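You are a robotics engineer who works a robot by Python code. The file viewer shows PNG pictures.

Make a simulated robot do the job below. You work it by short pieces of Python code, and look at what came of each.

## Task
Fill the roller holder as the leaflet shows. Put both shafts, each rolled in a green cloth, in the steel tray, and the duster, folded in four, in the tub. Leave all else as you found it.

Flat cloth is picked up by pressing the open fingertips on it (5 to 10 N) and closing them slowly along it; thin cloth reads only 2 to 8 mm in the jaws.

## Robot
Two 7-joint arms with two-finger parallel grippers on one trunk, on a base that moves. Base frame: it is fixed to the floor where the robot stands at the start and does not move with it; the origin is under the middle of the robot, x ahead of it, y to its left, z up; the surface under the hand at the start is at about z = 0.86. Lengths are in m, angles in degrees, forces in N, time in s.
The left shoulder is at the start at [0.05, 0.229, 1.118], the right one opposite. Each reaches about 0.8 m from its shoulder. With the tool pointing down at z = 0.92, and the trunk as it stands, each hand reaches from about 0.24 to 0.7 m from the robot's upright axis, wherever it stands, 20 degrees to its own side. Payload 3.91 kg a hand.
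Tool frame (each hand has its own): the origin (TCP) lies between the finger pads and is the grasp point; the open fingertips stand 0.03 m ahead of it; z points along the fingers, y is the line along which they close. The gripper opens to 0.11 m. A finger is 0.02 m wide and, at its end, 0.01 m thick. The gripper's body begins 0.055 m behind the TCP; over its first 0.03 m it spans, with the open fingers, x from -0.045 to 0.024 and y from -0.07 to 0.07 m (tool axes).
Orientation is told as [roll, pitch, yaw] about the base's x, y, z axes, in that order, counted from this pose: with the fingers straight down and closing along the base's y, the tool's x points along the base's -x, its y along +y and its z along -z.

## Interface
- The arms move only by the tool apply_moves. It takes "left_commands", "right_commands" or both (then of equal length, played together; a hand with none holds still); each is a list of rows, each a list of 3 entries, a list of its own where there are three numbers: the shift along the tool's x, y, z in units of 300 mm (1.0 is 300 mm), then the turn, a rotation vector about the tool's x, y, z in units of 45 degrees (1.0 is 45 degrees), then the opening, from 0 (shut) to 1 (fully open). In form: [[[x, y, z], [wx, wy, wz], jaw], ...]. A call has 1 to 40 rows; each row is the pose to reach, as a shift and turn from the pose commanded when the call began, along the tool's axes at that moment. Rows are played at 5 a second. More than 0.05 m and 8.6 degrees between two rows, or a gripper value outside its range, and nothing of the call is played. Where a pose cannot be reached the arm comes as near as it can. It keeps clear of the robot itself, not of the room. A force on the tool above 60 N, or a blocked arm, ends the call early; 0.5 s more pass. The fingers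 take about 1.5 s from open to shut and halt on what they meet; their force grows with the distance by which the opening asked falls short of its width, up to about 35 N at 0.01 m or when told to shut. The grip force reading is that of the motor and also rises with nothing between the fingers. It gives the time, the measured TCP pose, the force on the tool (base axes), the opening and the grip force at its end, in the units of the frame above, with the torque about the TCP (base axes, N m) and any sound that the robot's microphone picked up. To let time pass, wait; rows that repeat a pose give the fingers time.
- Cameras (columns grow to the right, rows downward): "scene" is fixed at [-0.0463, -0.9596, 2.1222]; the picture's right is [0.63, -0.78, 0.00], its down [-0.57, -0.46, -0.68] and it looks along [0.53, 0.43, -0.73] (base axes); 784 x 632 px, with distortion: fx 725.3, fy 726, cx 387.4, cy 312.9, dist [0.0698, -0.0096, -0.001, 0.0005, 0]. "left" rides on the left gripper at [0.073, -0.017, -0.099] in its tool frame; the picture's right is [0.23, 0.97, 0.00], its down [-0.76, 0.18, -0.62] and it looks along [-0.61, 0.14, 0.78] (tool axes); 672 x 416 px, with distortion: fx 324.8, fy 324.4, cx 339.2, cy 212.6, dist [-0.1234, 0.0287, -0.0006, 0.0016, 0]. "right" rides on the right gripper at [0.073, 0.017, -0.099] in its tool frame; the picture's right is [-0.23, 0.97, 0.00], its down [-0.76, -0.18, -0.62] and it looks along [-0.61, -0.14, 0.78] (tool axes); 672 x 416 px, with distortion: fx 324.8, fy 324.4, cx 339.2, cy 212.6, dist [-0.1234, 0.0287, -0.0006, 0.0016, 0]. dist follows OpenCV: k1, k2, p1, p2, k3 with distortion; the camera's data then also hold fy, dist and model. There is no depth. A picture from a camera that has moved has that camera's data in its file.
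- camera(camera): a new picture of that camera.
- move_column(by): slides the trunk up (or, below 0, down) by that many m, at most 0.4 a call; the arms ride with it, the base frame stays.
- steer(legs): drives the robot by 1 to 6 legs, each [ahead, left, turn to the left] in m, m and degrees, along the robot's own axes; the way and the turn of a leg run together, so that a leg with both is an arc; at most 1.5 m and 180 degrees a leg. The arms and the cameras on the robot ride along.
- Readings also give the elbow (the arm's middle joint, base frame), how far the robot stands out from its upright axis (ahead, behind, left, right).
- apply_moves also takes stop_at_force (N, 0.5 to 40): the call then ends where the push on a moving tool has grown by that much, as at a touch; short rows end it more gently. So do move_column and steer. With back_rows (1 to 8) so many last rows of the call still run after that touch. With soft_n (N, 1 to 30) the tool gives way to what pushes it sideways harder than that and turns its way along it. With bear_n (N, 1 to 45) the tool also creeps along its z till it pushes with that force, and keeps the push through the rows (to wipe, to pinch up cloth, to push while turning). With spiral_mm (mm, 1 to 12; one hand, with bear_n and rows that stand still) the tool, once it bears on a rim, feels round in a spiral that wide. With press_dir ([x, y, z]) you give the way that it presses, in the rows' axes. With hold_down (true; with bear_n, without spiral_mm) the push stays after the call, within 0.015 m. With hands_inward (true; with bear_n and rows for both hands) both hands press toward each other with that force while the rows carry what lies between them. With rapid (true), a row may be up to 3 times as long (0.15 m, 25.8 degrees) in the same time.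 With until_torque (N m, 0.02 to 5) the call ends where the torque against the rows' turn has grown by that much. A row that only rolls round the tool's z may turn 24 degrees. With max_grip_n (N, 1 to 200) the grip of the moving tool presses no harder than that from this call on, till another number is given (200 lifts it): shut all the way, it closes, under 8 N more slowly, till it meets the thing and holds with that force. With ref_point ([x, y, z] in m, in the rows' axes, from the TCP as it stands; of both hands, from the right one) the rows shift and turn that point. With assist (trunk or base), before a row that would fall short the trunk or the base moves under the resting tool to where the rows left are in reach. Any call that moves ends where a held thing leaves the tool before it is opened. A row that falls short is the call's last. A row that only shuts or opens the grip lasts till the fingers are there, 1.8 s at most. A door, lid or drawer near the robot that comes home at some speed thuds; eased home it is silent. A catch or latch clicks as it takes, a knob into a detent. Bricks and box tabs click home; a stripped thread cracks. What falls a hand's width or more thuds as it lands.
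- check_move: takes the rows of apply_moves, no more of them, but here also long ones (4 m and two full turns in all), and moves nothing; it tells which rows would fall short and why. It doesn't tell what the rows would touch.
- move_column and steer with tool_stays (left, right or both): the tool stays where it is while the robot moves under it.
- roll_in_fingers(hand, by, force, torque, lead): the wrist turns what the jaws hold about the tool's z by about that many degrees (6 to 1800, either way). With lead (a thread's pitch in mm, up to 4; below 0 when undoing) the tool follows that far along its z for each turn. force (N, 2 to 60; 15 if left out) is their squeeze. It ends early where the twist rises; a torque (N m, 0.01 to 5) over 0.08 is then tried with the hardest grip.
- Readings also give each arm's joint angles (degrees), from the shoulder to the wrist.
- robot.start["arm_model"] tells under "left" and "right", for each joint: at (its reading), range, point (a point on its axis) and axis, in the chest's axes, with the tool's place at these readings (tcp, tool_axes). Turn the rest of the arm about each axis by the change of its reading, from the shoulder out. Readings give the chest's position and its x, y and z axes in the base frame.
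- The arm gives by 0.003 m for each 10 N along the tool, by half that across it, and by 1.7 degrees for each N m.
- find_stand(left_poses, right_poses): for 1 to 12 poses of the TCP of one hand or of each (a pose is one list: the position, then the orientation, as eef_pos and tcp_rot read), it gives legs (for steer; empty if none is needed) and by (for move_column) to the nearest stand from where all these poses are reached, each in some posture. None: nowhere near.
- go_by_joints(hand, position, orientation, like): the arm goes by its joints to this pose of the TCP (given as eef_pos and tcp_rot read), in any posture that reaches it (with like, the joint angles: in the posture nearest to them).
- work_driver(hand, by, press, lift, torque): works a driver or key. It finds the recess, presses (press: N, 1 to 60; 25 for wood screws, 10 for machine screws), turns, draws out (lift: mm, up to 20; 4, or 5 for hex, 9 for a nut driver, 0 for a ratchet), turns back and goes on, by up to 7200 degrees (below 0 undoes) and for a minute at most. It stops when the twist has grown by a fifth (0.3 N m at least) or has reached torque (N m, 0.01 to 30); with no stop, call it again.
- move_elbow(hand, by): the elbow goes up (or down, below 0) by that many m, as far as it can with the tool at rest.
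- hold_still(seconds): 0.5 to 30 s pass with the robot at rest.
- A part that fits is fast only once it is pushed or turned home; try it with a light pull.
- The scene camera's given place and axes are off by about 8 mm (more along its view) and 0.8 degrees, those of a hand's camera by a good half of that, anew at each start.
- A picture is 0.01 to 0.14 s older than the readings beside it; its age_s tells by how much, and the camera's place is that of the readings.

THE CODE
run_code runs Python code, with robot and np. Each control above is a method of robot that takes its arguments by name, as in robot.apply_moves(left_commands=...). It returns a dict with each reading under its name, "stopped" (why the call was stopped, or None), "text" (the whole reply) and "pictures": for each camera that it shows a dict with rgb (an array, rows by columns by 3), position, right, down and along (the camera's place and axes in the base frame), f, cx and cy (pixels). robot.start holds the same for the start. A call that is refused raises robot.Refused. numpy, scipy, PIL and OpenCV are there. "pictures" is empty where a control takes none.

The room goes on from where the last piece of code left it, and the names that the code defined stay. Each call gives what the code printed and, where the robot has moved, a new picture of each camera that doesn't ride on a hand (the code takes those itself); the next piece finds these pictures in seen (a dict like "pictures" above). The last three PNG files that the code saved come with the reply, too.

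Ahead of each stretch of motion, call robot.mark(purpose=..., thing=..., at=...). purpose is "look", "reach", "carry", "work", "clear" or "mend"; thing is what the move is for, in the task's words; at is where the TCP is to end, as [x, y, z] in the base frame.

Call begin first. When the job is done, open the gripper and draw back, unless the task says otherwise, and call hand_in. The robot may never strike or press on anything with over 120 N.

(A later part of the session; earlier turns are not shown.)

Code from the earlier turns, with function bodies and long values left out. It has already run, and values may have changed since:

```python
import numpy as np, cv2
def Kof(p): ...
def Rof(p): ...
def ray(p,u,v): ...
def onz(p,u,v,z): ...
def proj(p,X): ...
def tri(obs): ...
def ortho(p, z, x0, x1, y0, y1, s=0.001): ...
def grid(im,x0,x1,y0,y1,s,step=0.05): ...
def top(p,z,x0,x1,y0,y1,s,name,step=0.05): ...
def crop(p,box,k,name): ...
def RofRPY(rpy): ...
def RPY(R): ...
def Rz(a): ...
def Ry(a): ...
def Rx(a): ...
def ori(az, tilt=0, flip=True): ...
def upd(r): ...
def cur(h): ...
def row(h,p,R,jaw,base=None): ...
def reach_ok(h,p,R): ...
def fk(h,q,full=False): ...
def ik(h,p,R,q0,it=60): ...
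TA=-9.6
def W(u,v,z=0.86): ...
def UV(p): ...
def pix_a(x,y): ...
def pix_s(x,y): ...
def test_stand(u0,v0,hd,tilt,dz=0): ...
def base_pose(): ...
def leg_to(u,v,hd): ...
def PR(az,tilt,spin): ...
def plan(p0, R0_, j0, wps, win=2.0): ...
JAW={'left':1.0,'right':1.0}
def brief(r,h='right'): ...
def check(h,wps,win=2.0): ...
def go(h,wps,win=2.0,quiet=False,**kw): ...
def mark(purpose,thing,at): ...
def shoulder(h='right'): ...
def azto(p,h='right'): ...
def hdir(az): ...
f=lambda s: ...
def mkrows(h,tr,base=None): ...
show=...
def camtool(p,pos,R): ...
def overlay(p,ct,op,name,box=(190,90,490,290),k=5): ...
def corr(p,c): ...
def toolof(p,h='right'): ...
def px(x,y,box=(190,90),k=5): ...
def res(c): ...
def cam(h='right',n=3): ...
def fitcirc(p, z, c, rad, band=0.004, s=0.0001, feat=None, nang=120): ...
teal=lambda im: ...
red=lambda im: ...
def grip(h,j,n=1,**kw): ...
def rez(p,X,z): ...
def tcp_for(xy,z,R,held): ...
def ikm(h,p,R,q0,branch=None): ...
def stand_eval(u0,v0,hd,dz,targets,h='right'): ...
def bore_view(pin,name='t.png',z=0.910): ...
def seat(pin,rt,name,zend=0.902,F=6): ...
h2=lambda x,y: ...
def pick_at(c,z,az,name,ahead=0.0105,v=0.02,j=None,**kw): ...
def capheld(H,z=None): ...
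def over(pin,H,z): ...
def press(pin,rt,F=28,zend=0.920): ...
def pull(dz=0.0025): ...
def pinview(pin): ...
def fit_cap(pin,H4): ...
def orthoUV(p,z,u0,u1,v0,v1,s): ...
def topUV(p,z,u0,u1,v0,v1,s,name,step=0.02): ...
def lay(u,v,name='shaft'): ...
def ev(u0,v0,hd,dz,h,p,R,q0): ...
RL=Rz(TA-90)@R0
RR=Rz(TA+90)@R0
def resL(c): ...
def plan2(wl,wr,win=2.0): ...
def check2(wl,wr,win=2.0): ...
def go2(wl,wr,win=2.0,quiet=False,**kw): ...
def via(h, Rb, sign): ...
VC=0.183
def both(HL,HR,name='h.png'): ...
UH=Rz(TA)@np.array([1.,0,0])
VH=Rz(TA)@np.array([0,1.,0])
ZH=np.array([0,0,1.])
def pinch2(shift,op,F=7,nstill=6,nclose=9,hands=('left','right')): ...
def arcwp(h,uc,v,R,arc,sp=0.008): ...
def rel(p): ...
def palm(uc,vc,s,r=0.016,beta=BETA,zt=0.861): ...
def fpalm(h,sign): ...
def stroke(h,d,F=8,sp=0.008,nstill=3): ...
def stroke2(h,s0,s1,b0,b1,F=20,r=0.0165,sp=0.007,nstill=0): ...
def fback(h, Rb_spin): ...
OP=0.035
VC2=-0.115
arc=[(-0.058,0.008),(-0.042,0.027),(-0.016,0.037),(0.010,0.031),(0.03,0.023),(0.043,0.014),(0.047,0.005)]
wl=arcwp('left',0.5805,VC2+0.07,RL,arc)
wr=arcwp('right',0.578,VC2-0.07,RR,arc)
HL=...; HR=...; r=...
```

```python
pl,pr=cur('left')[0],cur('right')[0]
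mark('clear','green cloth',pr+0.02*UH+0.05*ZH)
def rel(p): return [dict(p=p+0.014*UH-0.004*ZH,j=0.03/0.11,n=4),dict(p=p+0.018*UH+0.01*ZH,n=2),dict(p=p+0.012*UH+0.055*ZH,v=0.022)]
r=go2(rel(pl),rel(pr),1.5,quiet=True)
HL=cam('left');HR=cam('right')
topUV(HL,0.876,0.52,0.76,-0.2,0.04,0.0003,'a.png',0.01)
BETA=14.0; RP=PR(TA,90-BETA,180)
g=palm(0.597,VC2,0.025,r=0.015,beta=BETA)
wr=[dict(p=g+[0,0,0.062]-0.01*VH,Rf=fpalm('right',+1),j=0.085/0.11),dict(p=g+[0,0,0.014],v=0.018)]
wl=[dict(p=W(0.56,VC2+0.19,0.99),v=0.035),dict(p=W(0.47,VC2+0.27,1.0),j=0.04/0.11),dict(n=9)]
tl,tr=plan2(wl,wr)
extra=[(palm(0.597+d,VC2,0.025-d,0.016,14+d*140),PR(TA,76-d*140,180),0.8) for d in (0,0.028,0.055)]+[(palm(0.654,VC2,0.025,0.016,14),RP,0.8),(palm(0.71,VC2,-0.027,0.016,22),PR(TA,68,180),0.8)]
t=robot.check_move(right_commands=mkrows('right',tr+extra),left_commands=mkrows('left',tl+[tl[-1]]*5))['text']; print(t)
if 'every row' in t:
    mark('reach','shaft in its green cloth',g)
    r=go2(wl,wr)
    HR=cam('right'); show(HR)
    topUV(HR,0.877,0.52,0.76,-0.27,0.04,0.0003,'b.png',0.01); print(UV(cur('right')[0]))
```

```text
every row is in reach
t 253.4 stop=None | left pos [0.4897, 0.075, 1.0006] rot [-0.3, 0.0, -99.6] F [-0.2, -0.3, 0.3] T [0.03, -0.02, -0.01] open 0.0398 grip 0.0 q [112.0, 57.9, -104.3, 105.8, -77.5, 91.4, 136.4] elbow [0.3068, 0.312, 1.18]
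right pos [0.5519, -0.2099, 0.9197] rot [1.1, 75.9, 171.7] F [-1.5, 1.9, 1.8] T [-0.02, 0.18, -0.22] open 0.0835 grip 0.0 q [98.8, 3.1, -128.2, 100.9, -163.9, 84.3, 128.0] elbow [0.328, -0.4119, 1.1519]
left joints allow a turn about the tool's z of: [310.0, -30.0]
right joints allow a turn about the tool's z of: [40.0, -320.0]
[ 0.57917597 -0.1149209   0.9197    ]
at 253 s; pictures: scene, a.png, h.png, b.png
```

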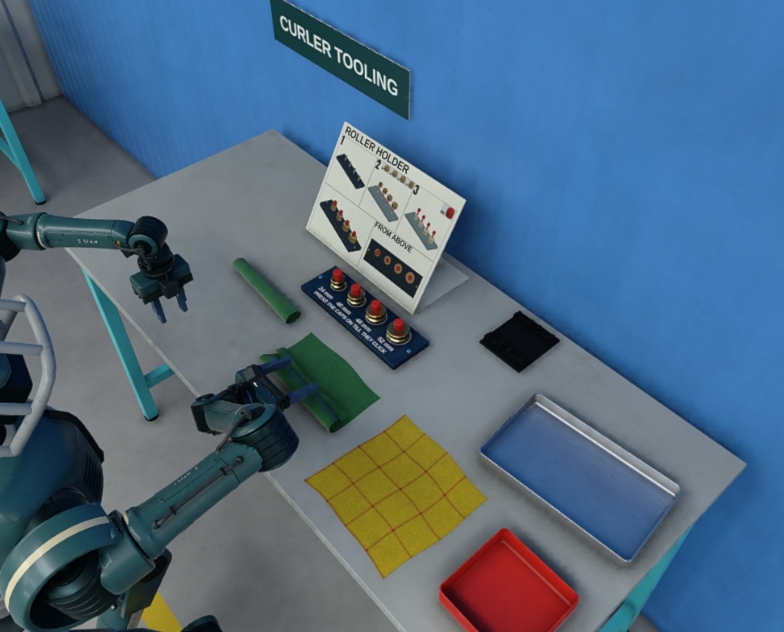

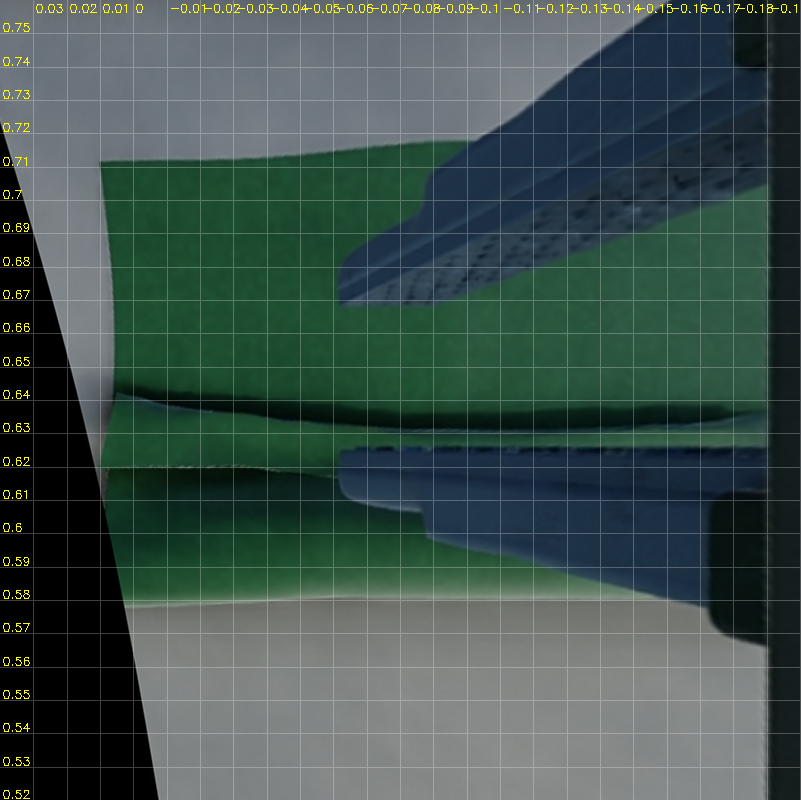

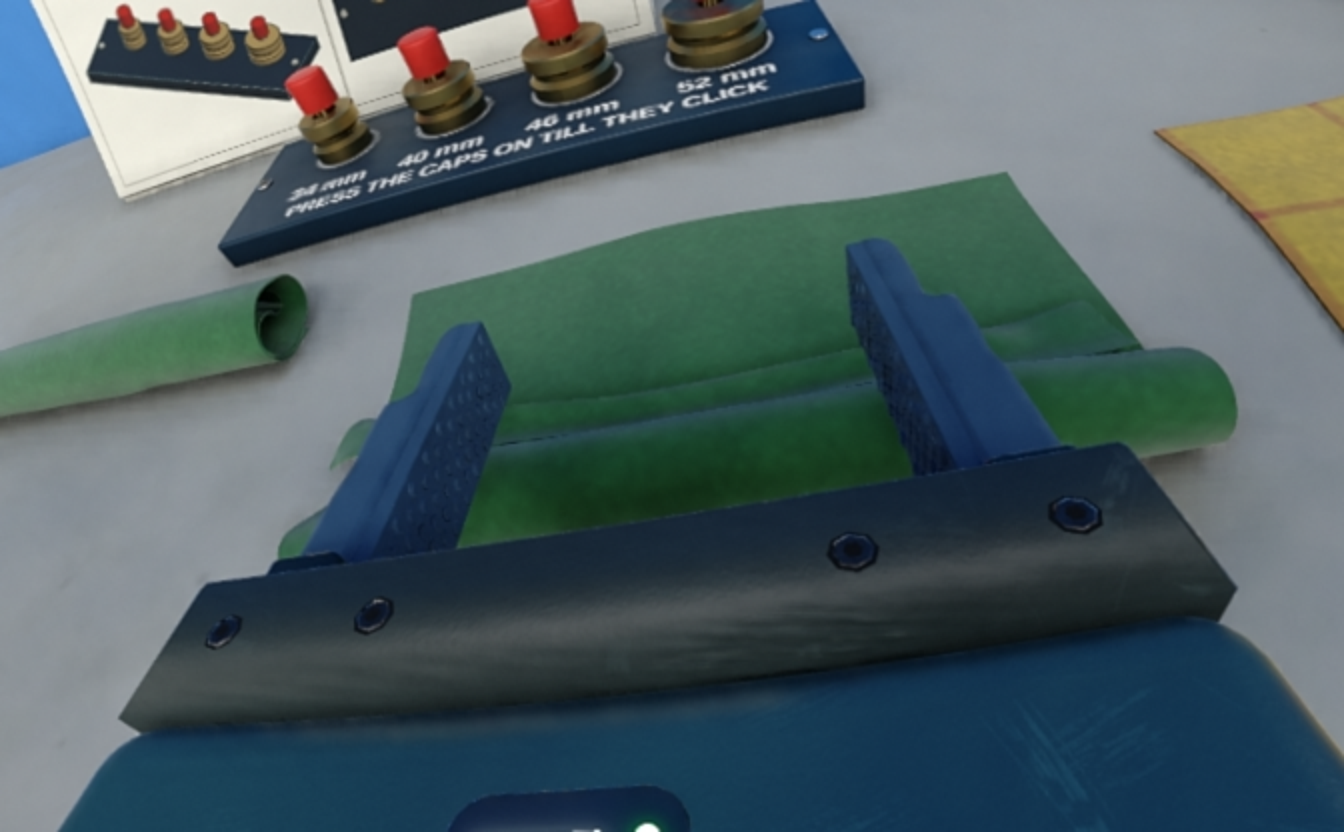

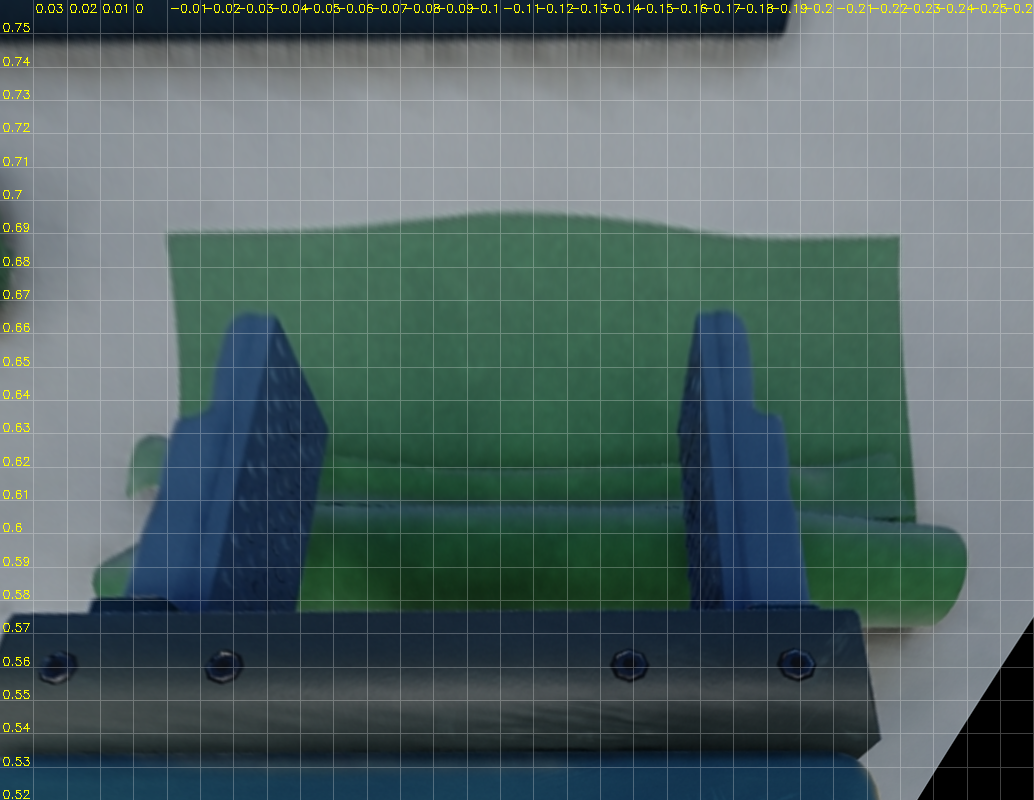

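```python
def touch(h,uc,vc,s=0.025,beta=15,r_=0.016,j=None):
    g=palm(uc,vc,s,r=r_,beta=beta); R=PR(TA,90-beta,180)
    mark('reach','shaft in its green cloth',g)
    go(h,[dict(p=g+[0,0,0.007],R=R,v=0.008,j=JAW[h] if j is None else j)],quiet=True)
    r=go(h,[dict(p=g-[0,0,0.009],R=R,v=0.004)],win=1,stop_at_force=5); print(UV(cur(h)[0])); return r
r=touch('right',0.591,VC2,r_=0.015)
if r['stopped']:
    r=stroke2('right',0.025,-0.026,15,21,F=22,nstill=4,r=0.016)
HR=cam('right'); show(HR); crop(cam('scene',4),(210,310,400,470),5,'a.png')
```

```text
t 255.9 stop=stopped in row 5 (right hand): the force on the tool changed by as much as was asked; the commanded pose now lies on the row's line, as far along as the tool got | right pos [0.5468, -0.2084, 0.9037] rot [0.3, 75.0, 170.6] F [-1.4, 1.8, 2.6] T [-0.01, 0.13, -0.22] open 0.0835 grip 0.2 q [97.7, 2.0, -129.4, 100.4, -163.6, 84.5, 129.7] elbow [0.3291, -0.4062, 1.1451]
right joints allow a turn about the tool's z of: [40.0, -320.0]
stopped in row 5 (right hand): the force on the tool changed by as much as was asked; the commanded pose now lies on the row's line, as far along as the tool got
[ 0.57389724 -0.11429242  0.9037    ]
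t 260.3 stop=None | right pos [0.6499, -0.2268, 0.8873] rot [-0.3, 69.0, 169.8] F [1.3, 1.7, 21.4] T [0.03, 0.73, -0.21] open 0.0835 grip 0.1 q [93.0, 1.1, -126.9, 75.0, -158.5, 61.4, 118.8] elbow [0.331, -0.4009, 1.1199]
right joints allow a turn about the tool's z of: [60.0, -300.0]
[ 0.67862198 -0.11524089  0.8873    ] planned [ 0.67758226 -0.11429242  0.88707098] rolled 0.05267551608191456
at 260 s; pictures: scene, h.png, a.png
```

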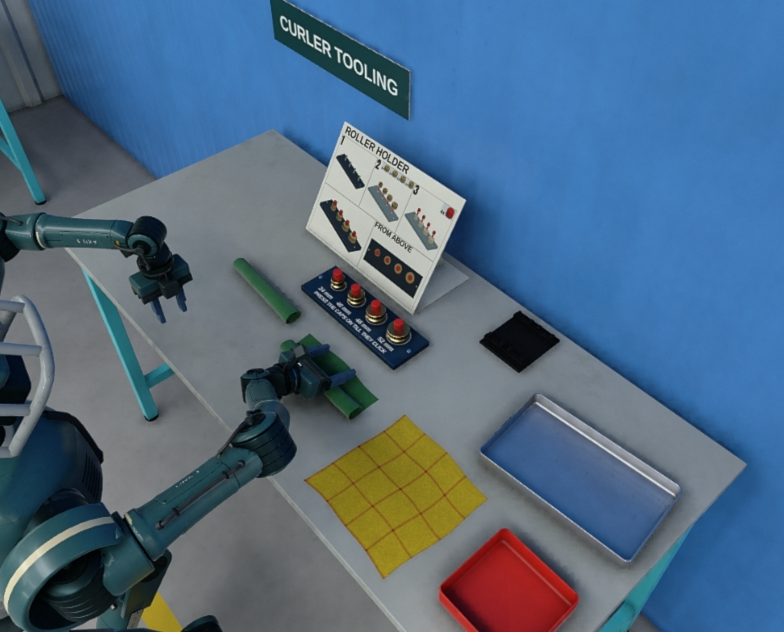

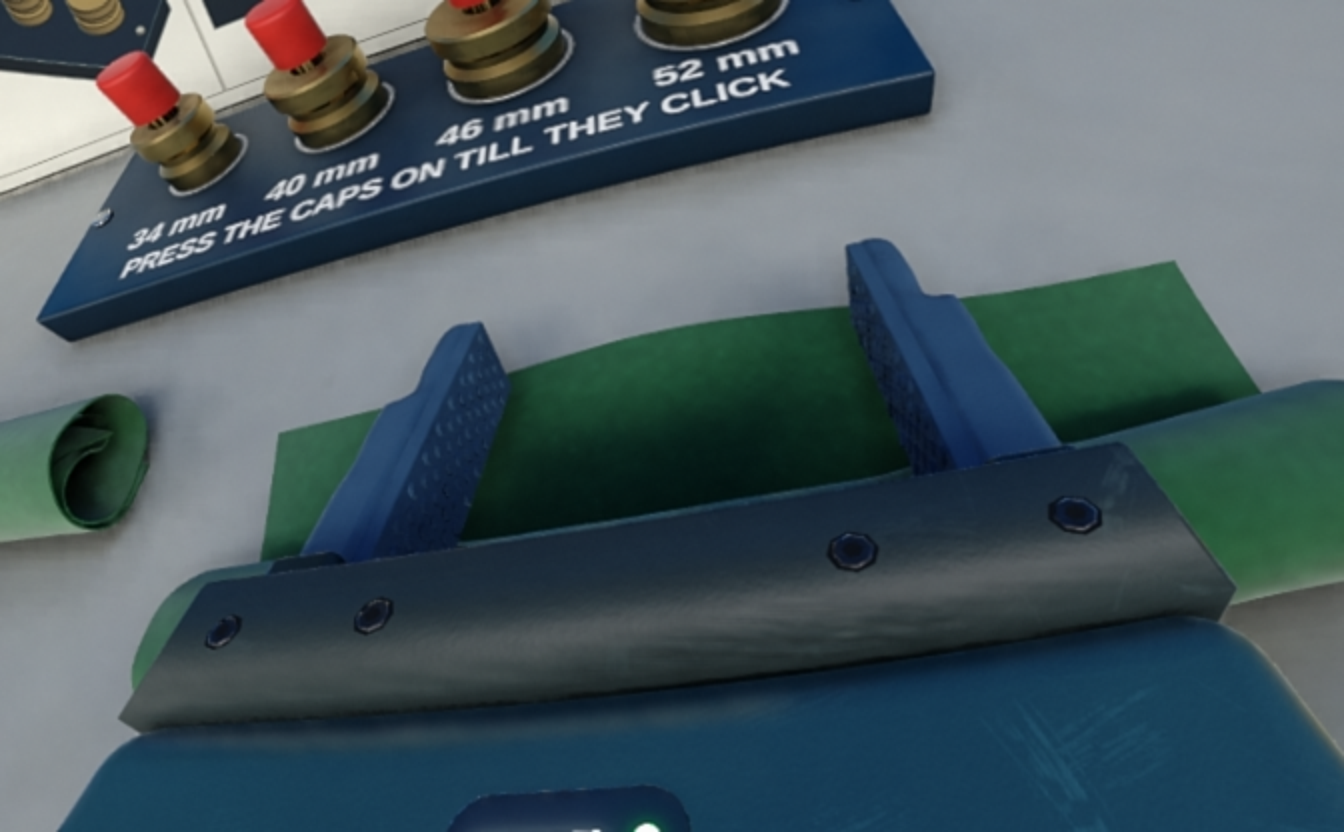

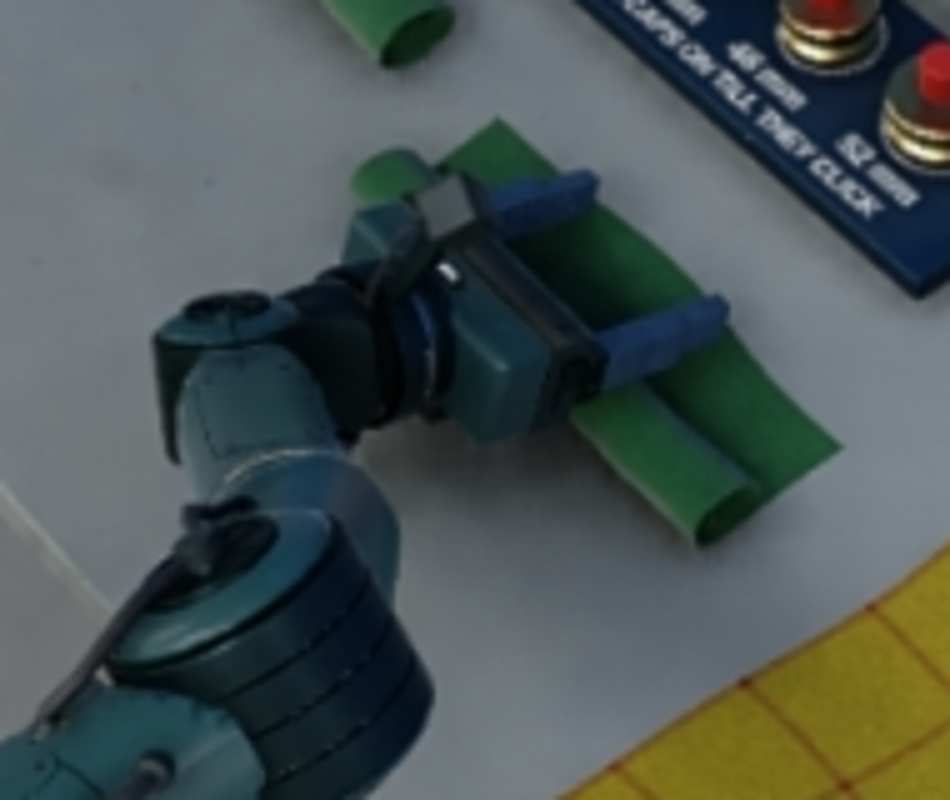

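```python
def back(h,uc,vc,beta=15):
    p,R=cur(h); g=palm(uc,vc,0.025,r=0.016,beta=beta)
    mark('reach','shaft in its green cloth',g)
    go(h,[dict(p=p+[0,0,0.028],v=0.012),dict(p=g+[0,0,0.025],R=PR(TA,90-beta,180),v=0.025,w=4)],quiet=True)
    H=cam(h); show(H); topUV(H,0.877,uc-0.06,uc+0.13,vc-0.15,vc+0.15,0.0003,'b.png',0.01); print(UV(cur(h)[0]),UV(H['position'])); return H
HR=back('right',0.637,VC2)
```

```text
[ 0.61848326 -0.11466204  0.9234    ] [ 0.53789718 -0.13620902  1.02058788]
at 262 s; pictures: scene, h.png, b.png
```

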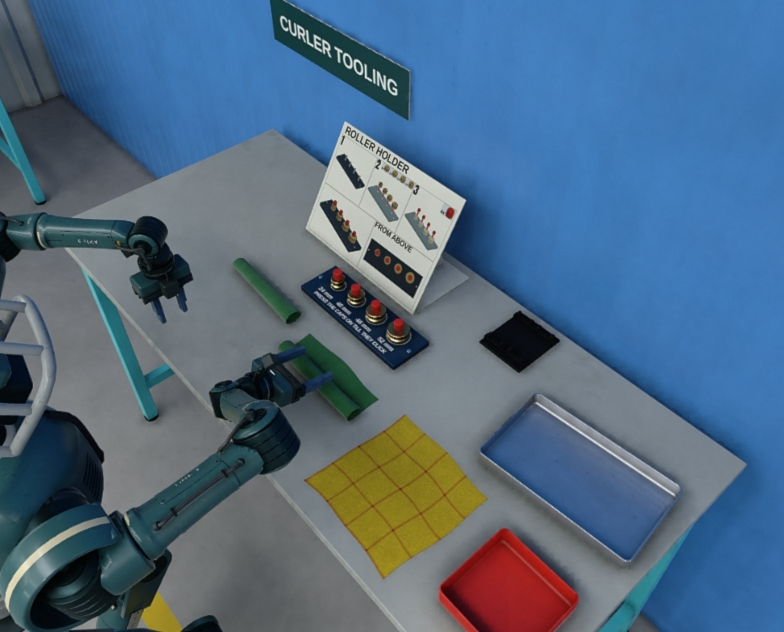

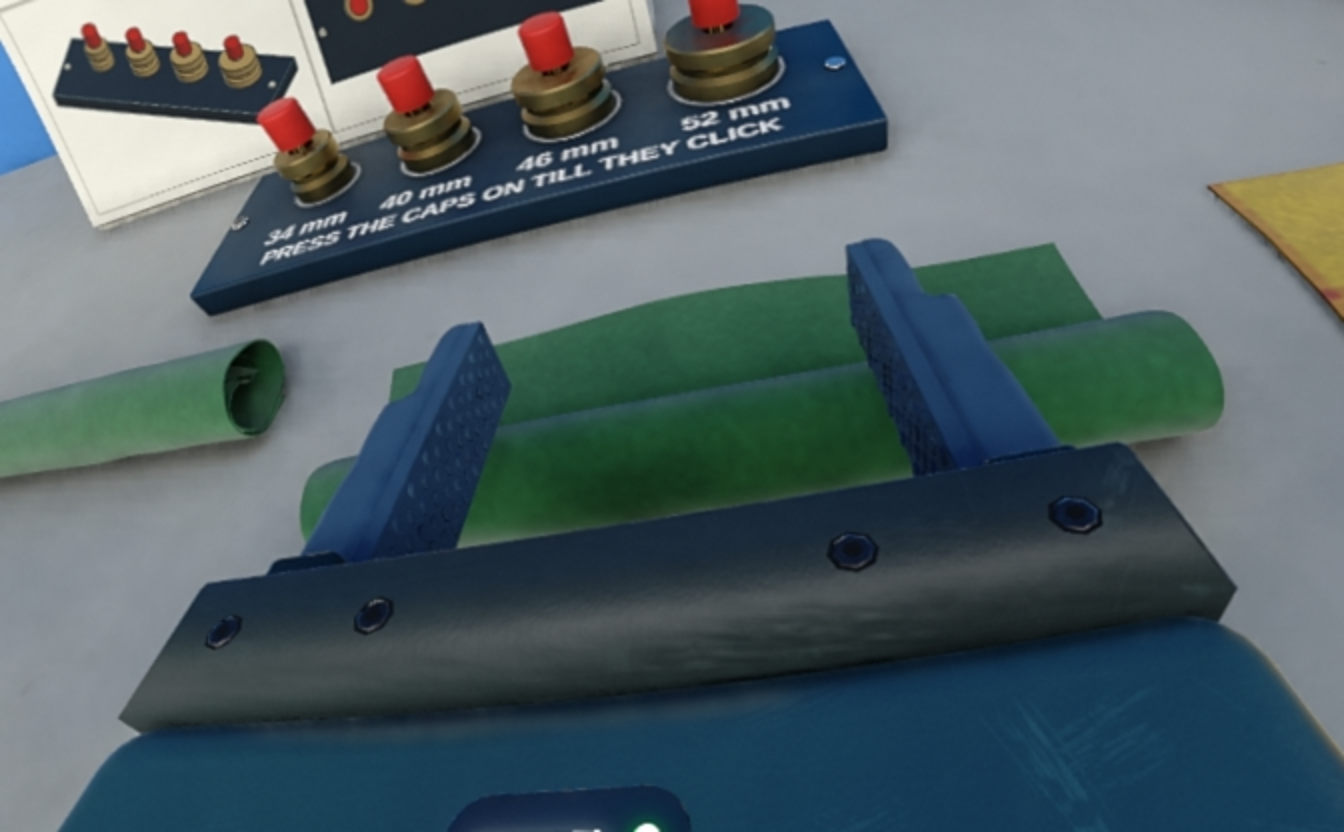

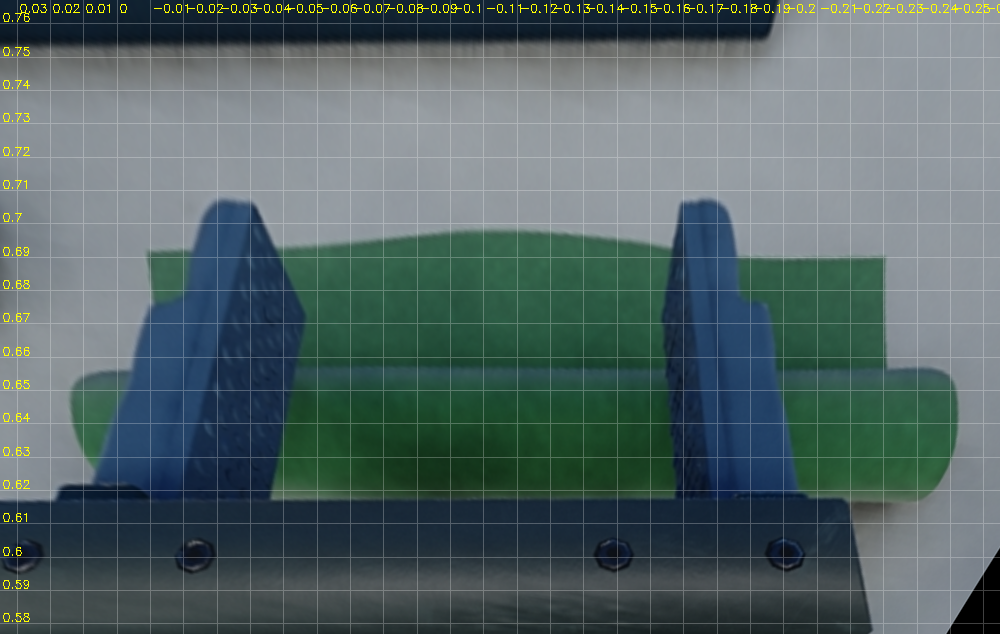

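```python
r=touch('right',0.637,VC2)
if r['stopped']:
    r=stroke2('right',0.025,-0.024,15,21,F=20,nstill=3,r=0.0165,sp=0.008)
    HR=back('right',0.68,VC2)
```

```text
t 264.8 stop=stopped in row 5 (right hand): the force on the tool changed by as much as was asked; the commanded pose now lies on the row's line, as far along as the tool got | right pos [0.592, -0.217, 0.9041] rot [0.2, 75.7, 170.3] F [-1.4, 1.8, 2.2] T [-0.02, 0.13, -0.2] open 0.0835 grip 0.1 q [97.3, 1.5, -130.2, 91.2, -163.8, 76.6, 128.1] elbow [0.3299, -0.4039, 1.1409]
right joints allow a turn about the tool's z of: [40.0, -310.0]
stopped in row 5 (right hand): the force on the tool changed by as much as was asked; the commanded pose now lies on the row's line, as far along as the tool got
[ 0.61989847 -0.11523404  0.9041    ]
t 268.4 stop=None | right pos [0.6921, -0.234, 0.8889] rot [0.0, 69.5, 169.8] F [1.5, 1.8, 18.4] T [0.2, 0.52, -0.19] open 0.0835 grip 0.1 q [90.9, -2.1, -127.3, 62.1, -156.4, 53.3, 115.1] elbow [0.3328, -0.3837, 1.1071]
right joints allow a turn about the tool's z of: [60.0, -300.0]
[ 0.72143174 -0.11530242  0.8889    ] planned [ 0.71981847 -0.11523404  0.88817154] rolled 0.05072787595947439
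[ 0.66032371 -0.11498894  0.9238    ] [ 0.58002976 -0.13587268  1.02110999]
at 270 s; pictures: scene, h.png, b.png
```

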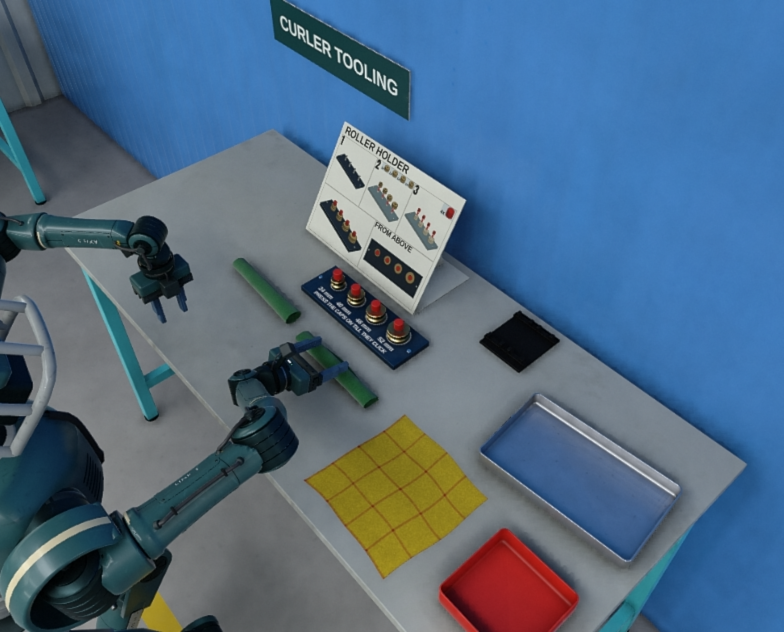

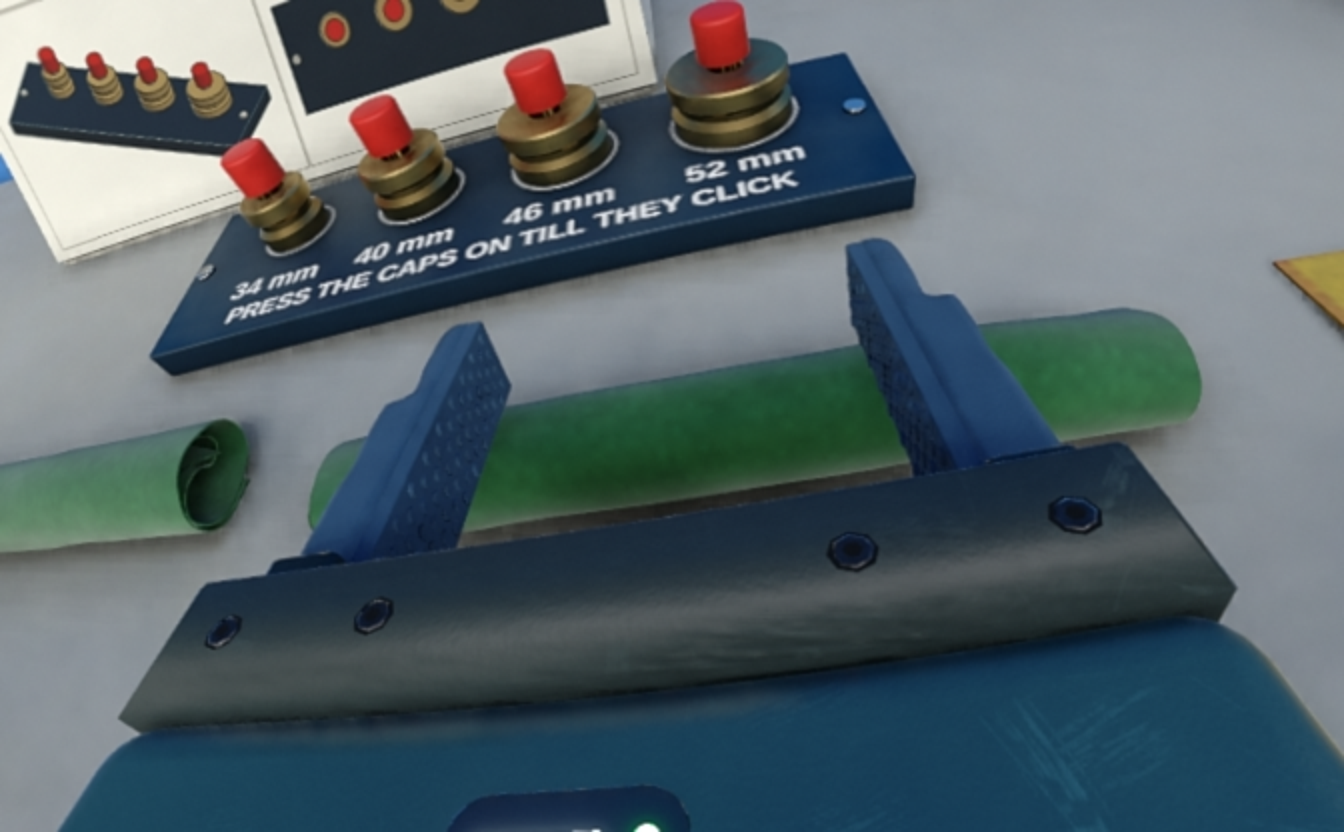

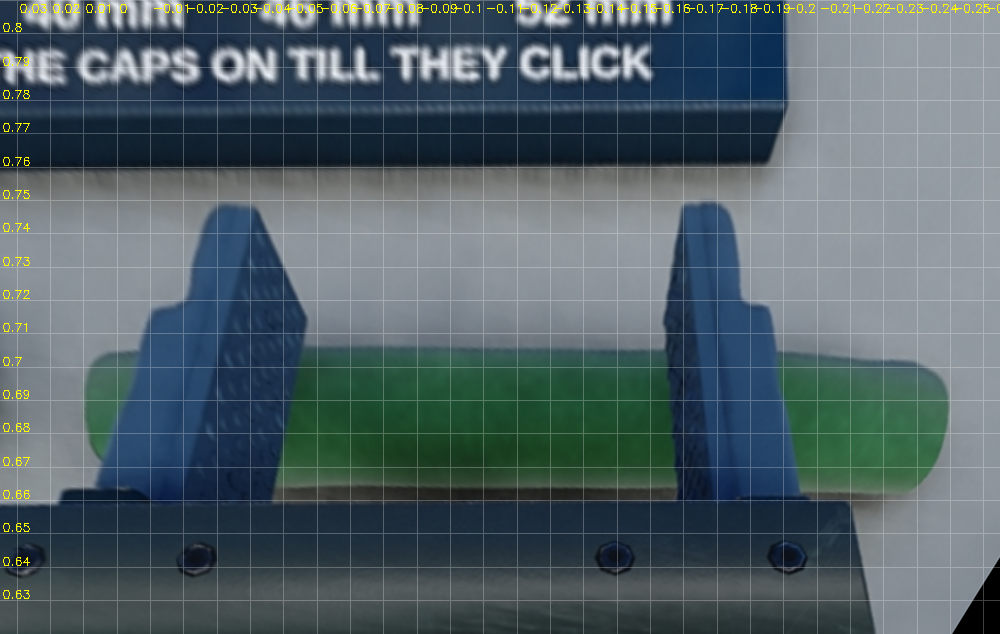

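```python
r=touch('right',0.684,VC2,s=0.022)
if r['stopped']:
    r=stroke2('right',0.022,-0.004,15,17,F=18,nstill=3,r=0.0165,sp=0.008)
    p,R=cur('right')
    RV=PR(TA+90,0,180)
    for st in [(0.205,-0.345,70),(0.205,-0.33,60)]:
        print(st)
        for (u,v,a_) in [(0.71,-0.115,0),(0.712,0.186,0),(0.905,-0.635,5.6),(0.845,-0.63,5.6)]:
            ev(*st,0,'right',W(u,v,0.897),PR(TA+90+a_,0,180),[80,60,-70,90,-90,90,30])
```

```text
t 273.1 stop=stopped in row 5 (right hand): the force on the tool changed by as much as was asked; the commanded pose now lies on the row's line, as far along as the tool got | right pos [0.6415, -0.2253, 0.9034] rot [-0.7, 75.5, 169.8] F [-1.2, 1.8, 2.6] T [-0.05, 0.09, -0.23] open 0.0835 grip 0.2 q [94.8, 0.8, -129.6, 79.2, -164.4, 66.9, 125.0] elbow [0.3309, -0.4001, 1.1293]
right joints allow a turn about the tool's z of: [50.0, -310.0]
stopped in row 5 (right hand): the force on the tool changed by as much as was asked; the commanded pose now lies on the row's line, as far along as the tool got
[ 0.67008946 -0.11516276  0.9034    ]
t 275.5 stop=None | right pos [0.693, -0.2343, 0.8983] rot [-0.5, 74.0, 170.0] F [-2.0, 2.1, 20.1] T [0.1, 0.26, -0.18] open 0.0835 grip 0.0 q [90.8, -2.1, -128.4, 62.8, -162.2, 55.1, 119.6] elbow [0.333, -0.3839, 1.108]
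right joints allow a turn about the tool's z of: [50.0, -300.0]
[ 0.72236917 -0.11544813  0.8983    ] planned [ 0.72263015 -0.11516276  0.89628154] rolled 0.02657595865315813
(0.205, -0.345, 70)
right [ 0.71  -0.115  0.897] [ 87.  80. -93. 111. -92.  85.  11.] err 0.0 margin 30 [ 0.75 -0.41  1.11]
right [0.712 0.186 0.897] [ 87.  10. -84.   8. -96.  85. -22.] err 10.3 margin 6 [ 0.57 -0.1   1.1 ]
right [ 0.905 -0.635  0.897] [  61.  127. -104.   65.  -56.   66.  -98.] err 0.0 margin 20 [ 0.63 -0.61  1.2 ]
right [ 0.845 -0.63   0.897] [  53.  137. -106.   84.  -52.   56.  -95.] err 0.0 margin 10 [ 0.59 -0.62  1.24]
(0.205, -0.33, 60)
right [ 0.71  -0.115  0.897] [ 81.  66. -84. 105. -94.  88.   9.] err 0.0 margin 27 [ 0.74 -0.41  1.1 ]
right [0.712 0.186 0.897] [ 87.  -1. -84.   8. -97.  81. -22.] err 28.0 margin 6 [ 0.56 -0.12  1.1 ]
right [ 0.905 -0.635  0.897] [ 67. 118. -93.  67. -70.  73. -90.] err 0.0 margin 29 [ 0.62 -0.64  1.17]
right [ 0.845 -0.63   0.897] [ 67. 129. -95.  85. -73.  70. -83.] err 0.0 margin 18 [ 0.56 -0.67  1.19]
at 275 s; pictures: scene
```

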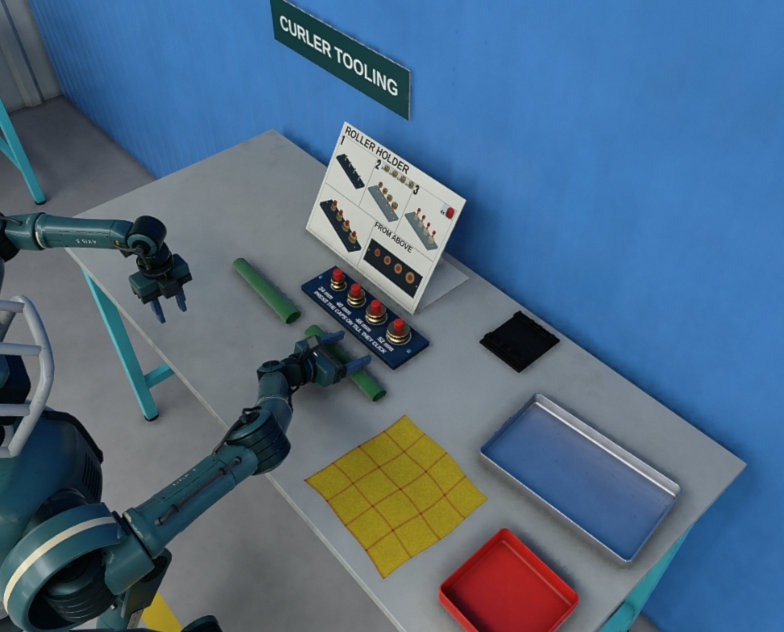

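```python
st=(0.205,-0.26,65)
for (u,v,a_,z) in [(0.71,-0.115,0,0.897),(0.712,0.186,0,0.897),(0.712,0.186,0,0.96),(0.90,-0.635,5.6,0.897),(0.90,-0.635,5.6,0.97),(0.84,-0.63,5.6,0.897)]:
    ev(*st,0,'right',W(u,v,z),PR(TA+90+a_,0,180),[80,60,-70,90,-90,90,30])
c,hd=base_pose(); rel_=Rz(-(TA+st[2]))@(W(0.705,-0.115,0)-W(st[0],st[1],0)); tgt=np.r_[c[:2],0]+Rz(hd)@rel_; tgt[2]=0.975; print(UV(tgt))
p,R=cur('right')
wp=[dict(p=p+[0,0,0.028],v=0.01),dict(p=p+[0,0,0.075]-0.04*UH,R=PR(TA,62,180),v=0.03),dict(p=tgt+[0,0,0.01],R=PR(TA+25,0,180),j=0.062/0.11)]
r=check('right',wp)
if 'every row' in r['text']:
    mark('reach','rolled shaft',W(0.705,-0.115,0.9))
    go('right',wp)
    S1=cam('scene',4); topUV(S1,0.876,0.55,1.05,-0.85,0.36,0.0008,'a.png',0.05)
    r=upd(robot.steer(legs=[leg_to(*st)])); brief(r,['left','right']); c,h=base_pose();print(UV(c),h-TA)
    HR=cam('right'); show(HR); topUV(HR,0.877,0.62,0.8,-0.27,0.04,0.0003,'b.png',0.01); print(UV(cur('right')[0]))
```

```text
right [ 0.71  -0.115  0.897] [ 83.  88. -89. 120. -93.  85.   7.] err 0.0 margin 24 [ 0.73 -0.41  1.12]
right [0.712 0.186 0.897] [ 85.  28. -85.  49. -95.  89.  -4.] err 0.0 margin 26 [ 0.67 -0.11  1.1 ]
right [0.712 0.186 0.96 ] [ 96.  28. -98.  49. -82.  90.  -4.] err 0.0 margin 25 [ 0.67 -0.11  1.15]
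right [ 0.9   -0.635  0.897] [  73.  123. -104.   51.  -64.   75. -107.] err 0.0 margin 24 [ 0.62 -0.56  1.16]
right [ 0.9   -0.635  0.97 ] [  72.  125.  -88.   50.  -74.   87. -106.] err 0.0 margin 22 [ 0.61 -0.56  1.17]
right [ 0.84  -0.63   0.897] [  60.  134. -107.   72.  -54.   63. -105.] err 0.0 margin 13 [ 0.57 -0.57  1.21]
[ 0.37478881 -0.51341229  0.975     ]
19 rows: every row is in reach
t 279.7 stop=None | right pos [0.2854, -0.5685, 0.9817] rot [-0.5, -0.9, -164.6] F [0.2, 0.0, -0.2] T [-0.01, 0.02, 0.0] open 0.0626 grip 0.0 q [130.1, 86.1, -120.5, 119.5, -82.5, 97.9, 8.4] elbow [0.0082, -0.6701, 1.132]
right joints allow a turn about the tool's z of: [160.0, -180.0]
t 282.9 stop=None | left pos [0.1873, 0.2294, 1.0014] rot [-0.2, 0.0, -36.0] F [0.2, -0.7, 0.4] T [0.1, 0.01, -0.01] open 0.0398 grip 0.0 q [112.2, 57.9, -104.2, 105.7, -77.4, 91.6, 136.4] elbow [-0.1071, 0.1709, 1.1788]
right pos [0.6723, -0.2405, 0.9816] rot [-0.4, -1.1, -101.2] F [-0.1, 0.2, 0.2] T [-0.02, -0.02, 0.01] open 0.0626 grip 0.1 q [130.1, 86.0, -120.5, 119.5, -82.5, 98.0, 8.6] elbow [0.641, -0.534, 1.133]
[ 0.20077832 -0.25884125  1.1155    ] 63.762605087162314
[ 0.70299302 -0.12501342  0.9816    ]
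at 283 s; pictures: scene, a.png, h.png, b.png
```

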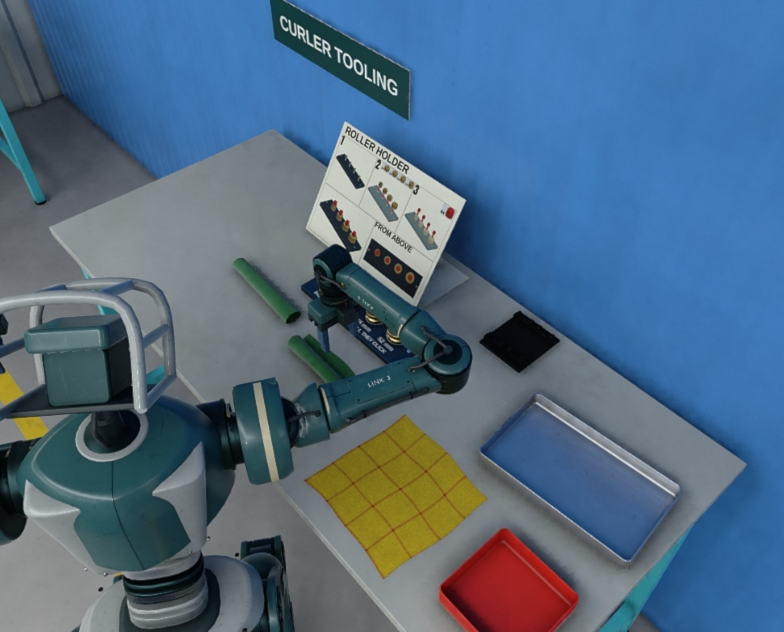

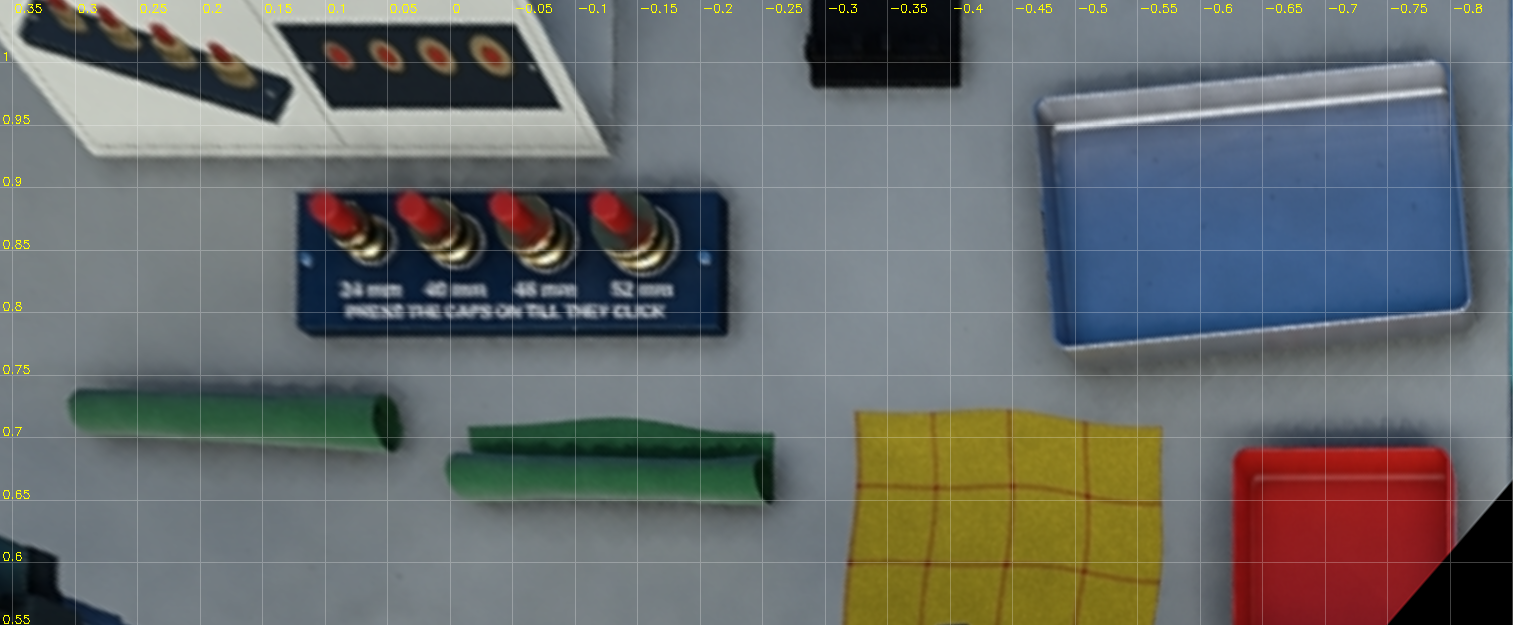

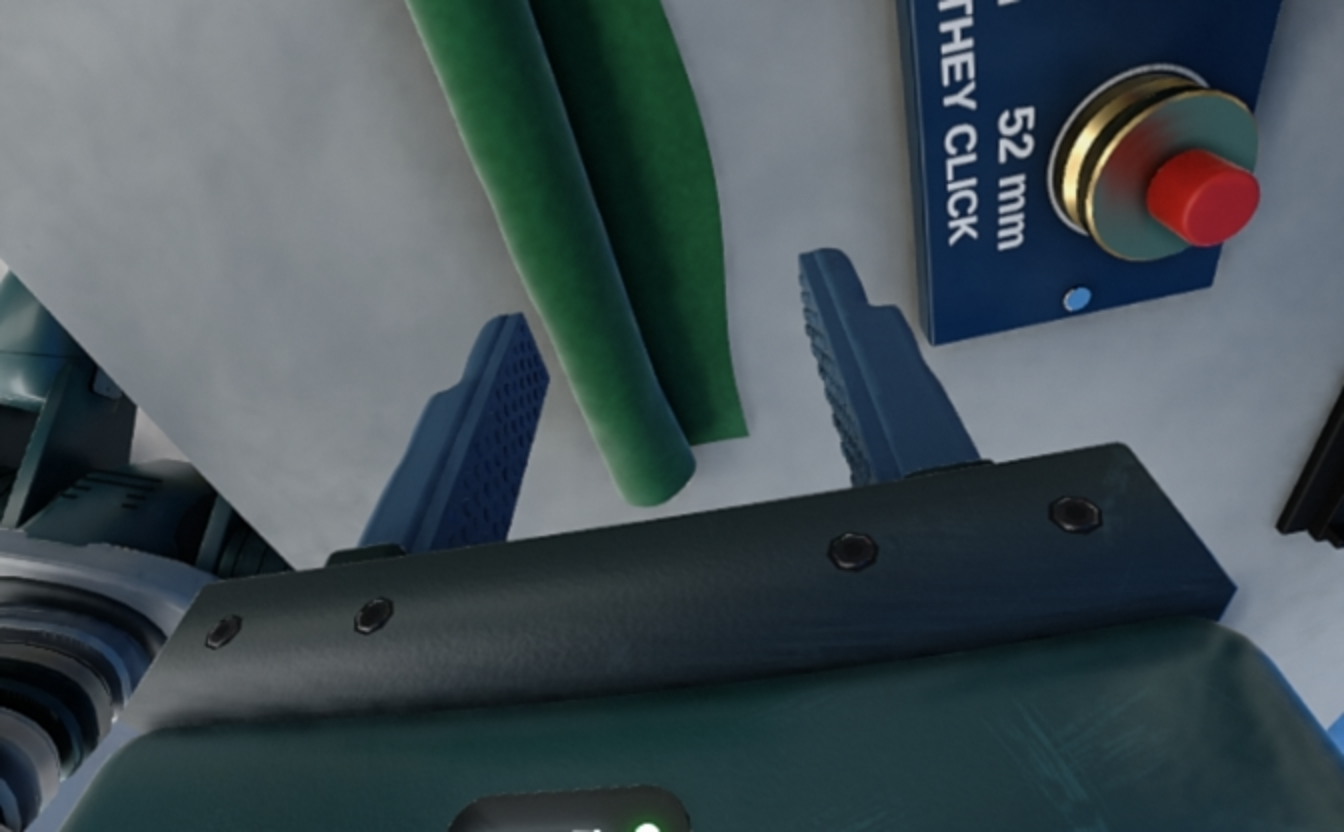

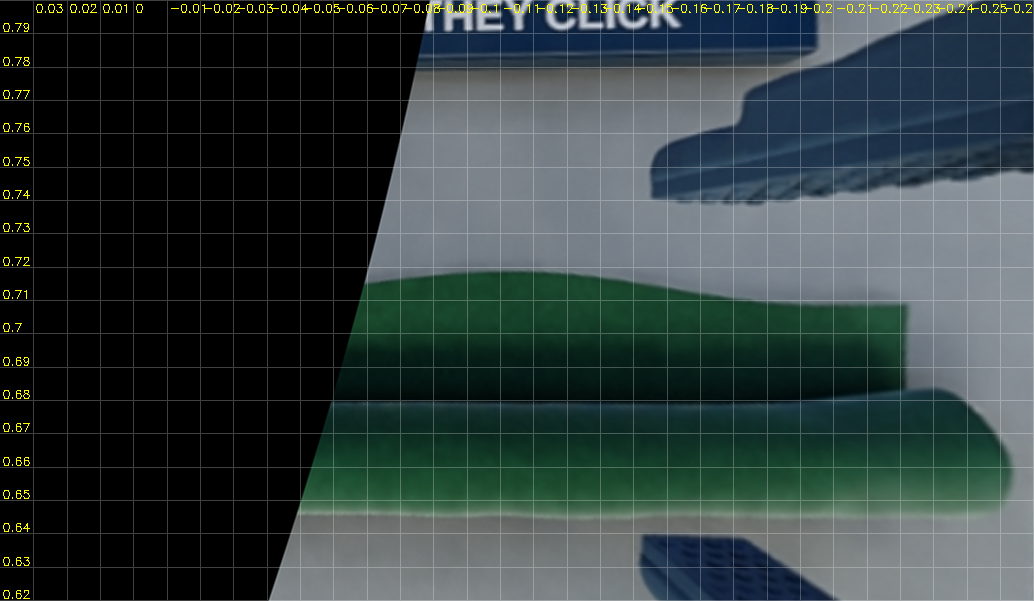

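```python
RV=PR(TA+90,0,180)
mark('mend','rolled shaft',W(0.70,-0.115,0.923))
go('right',[dict(p=W(0.652,-0.115,0.945),R=RV,j=0.007/0.11,v=0.015),dict(p=W(0.652,-0.115,0.93),v=0.01)],quiet=True)
r=go('right',[dict(p=W(0.652,-0.115,0.912),v=0.004)],win=1,stop_at_force=4); print(UV(cur('right')[0]))
if r['stopped']:
    p,R=cur('right'); D=0.05*UH; ss=np.arange(1,9)/8; ss=0.6*ss+0.4*(1-np.cos(np.pi*ss))/2
    r=upd(robot.apply_moves(bear_n=12,right_commands=[row('right',p,R,JAW['right'])]*3+[row('right',p+D*s,R,JAW['right']) for s in ss])); brief(r); print(UV(cur('right')[0]))
HR=cam('right'); show(HR); topUV(HR,0.877,0.62,0.8,-0.27,0.04,0.0003,'b.png',0.01)
```

```text
t 286.4 stop=stopped in row 5 (right hand): the force on the tool changed by as much as was asked; the commanded pose now lies on the row's line, as far along as the tool got | right pos [0.6238, -0.2216, 0.9219] rot [-0.1, 0.0, -99.7] F [-0.2, 0.0, 1.4] T [-0.02, -0.02, 0.01] open 0.0074 grip 0.1 q [121.2, 83.4, -123.5, 128.6, -88.8, 85.9, 18.0] elbow [0.648, -0.5211, 1.1331]
right joints allow a turn about the tool's z of: [150.0, -190.0]
stopped in row 5 (right hand): the force on the tool changed by as much as was asked; the commanded pose now lies on the row's line, as far along as the tool got
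[ 0.65202028 -0.11446638  0.9219    ]
t 289.1 stop=None | right pos [0.6732, -0.2298, 0.9205] rot [-0.2, 0.3, -99.6] F [0.1, 0.8, 10.9] T [-0.01, 0.11, -0.01] open 0.0074 grip 0.0 q [119.8, 85.6, -122.1, 119.9, -89.1, 86.5, 7.5] elbow [0.6429, -0.53, 1.127]
right joints allow a turn about the tool's z of: [160.0, -180.0]
[ 0.70209599 -0.11431317  0.9205    ]
at 289 s; pictures: scene, h.png, b.png
```

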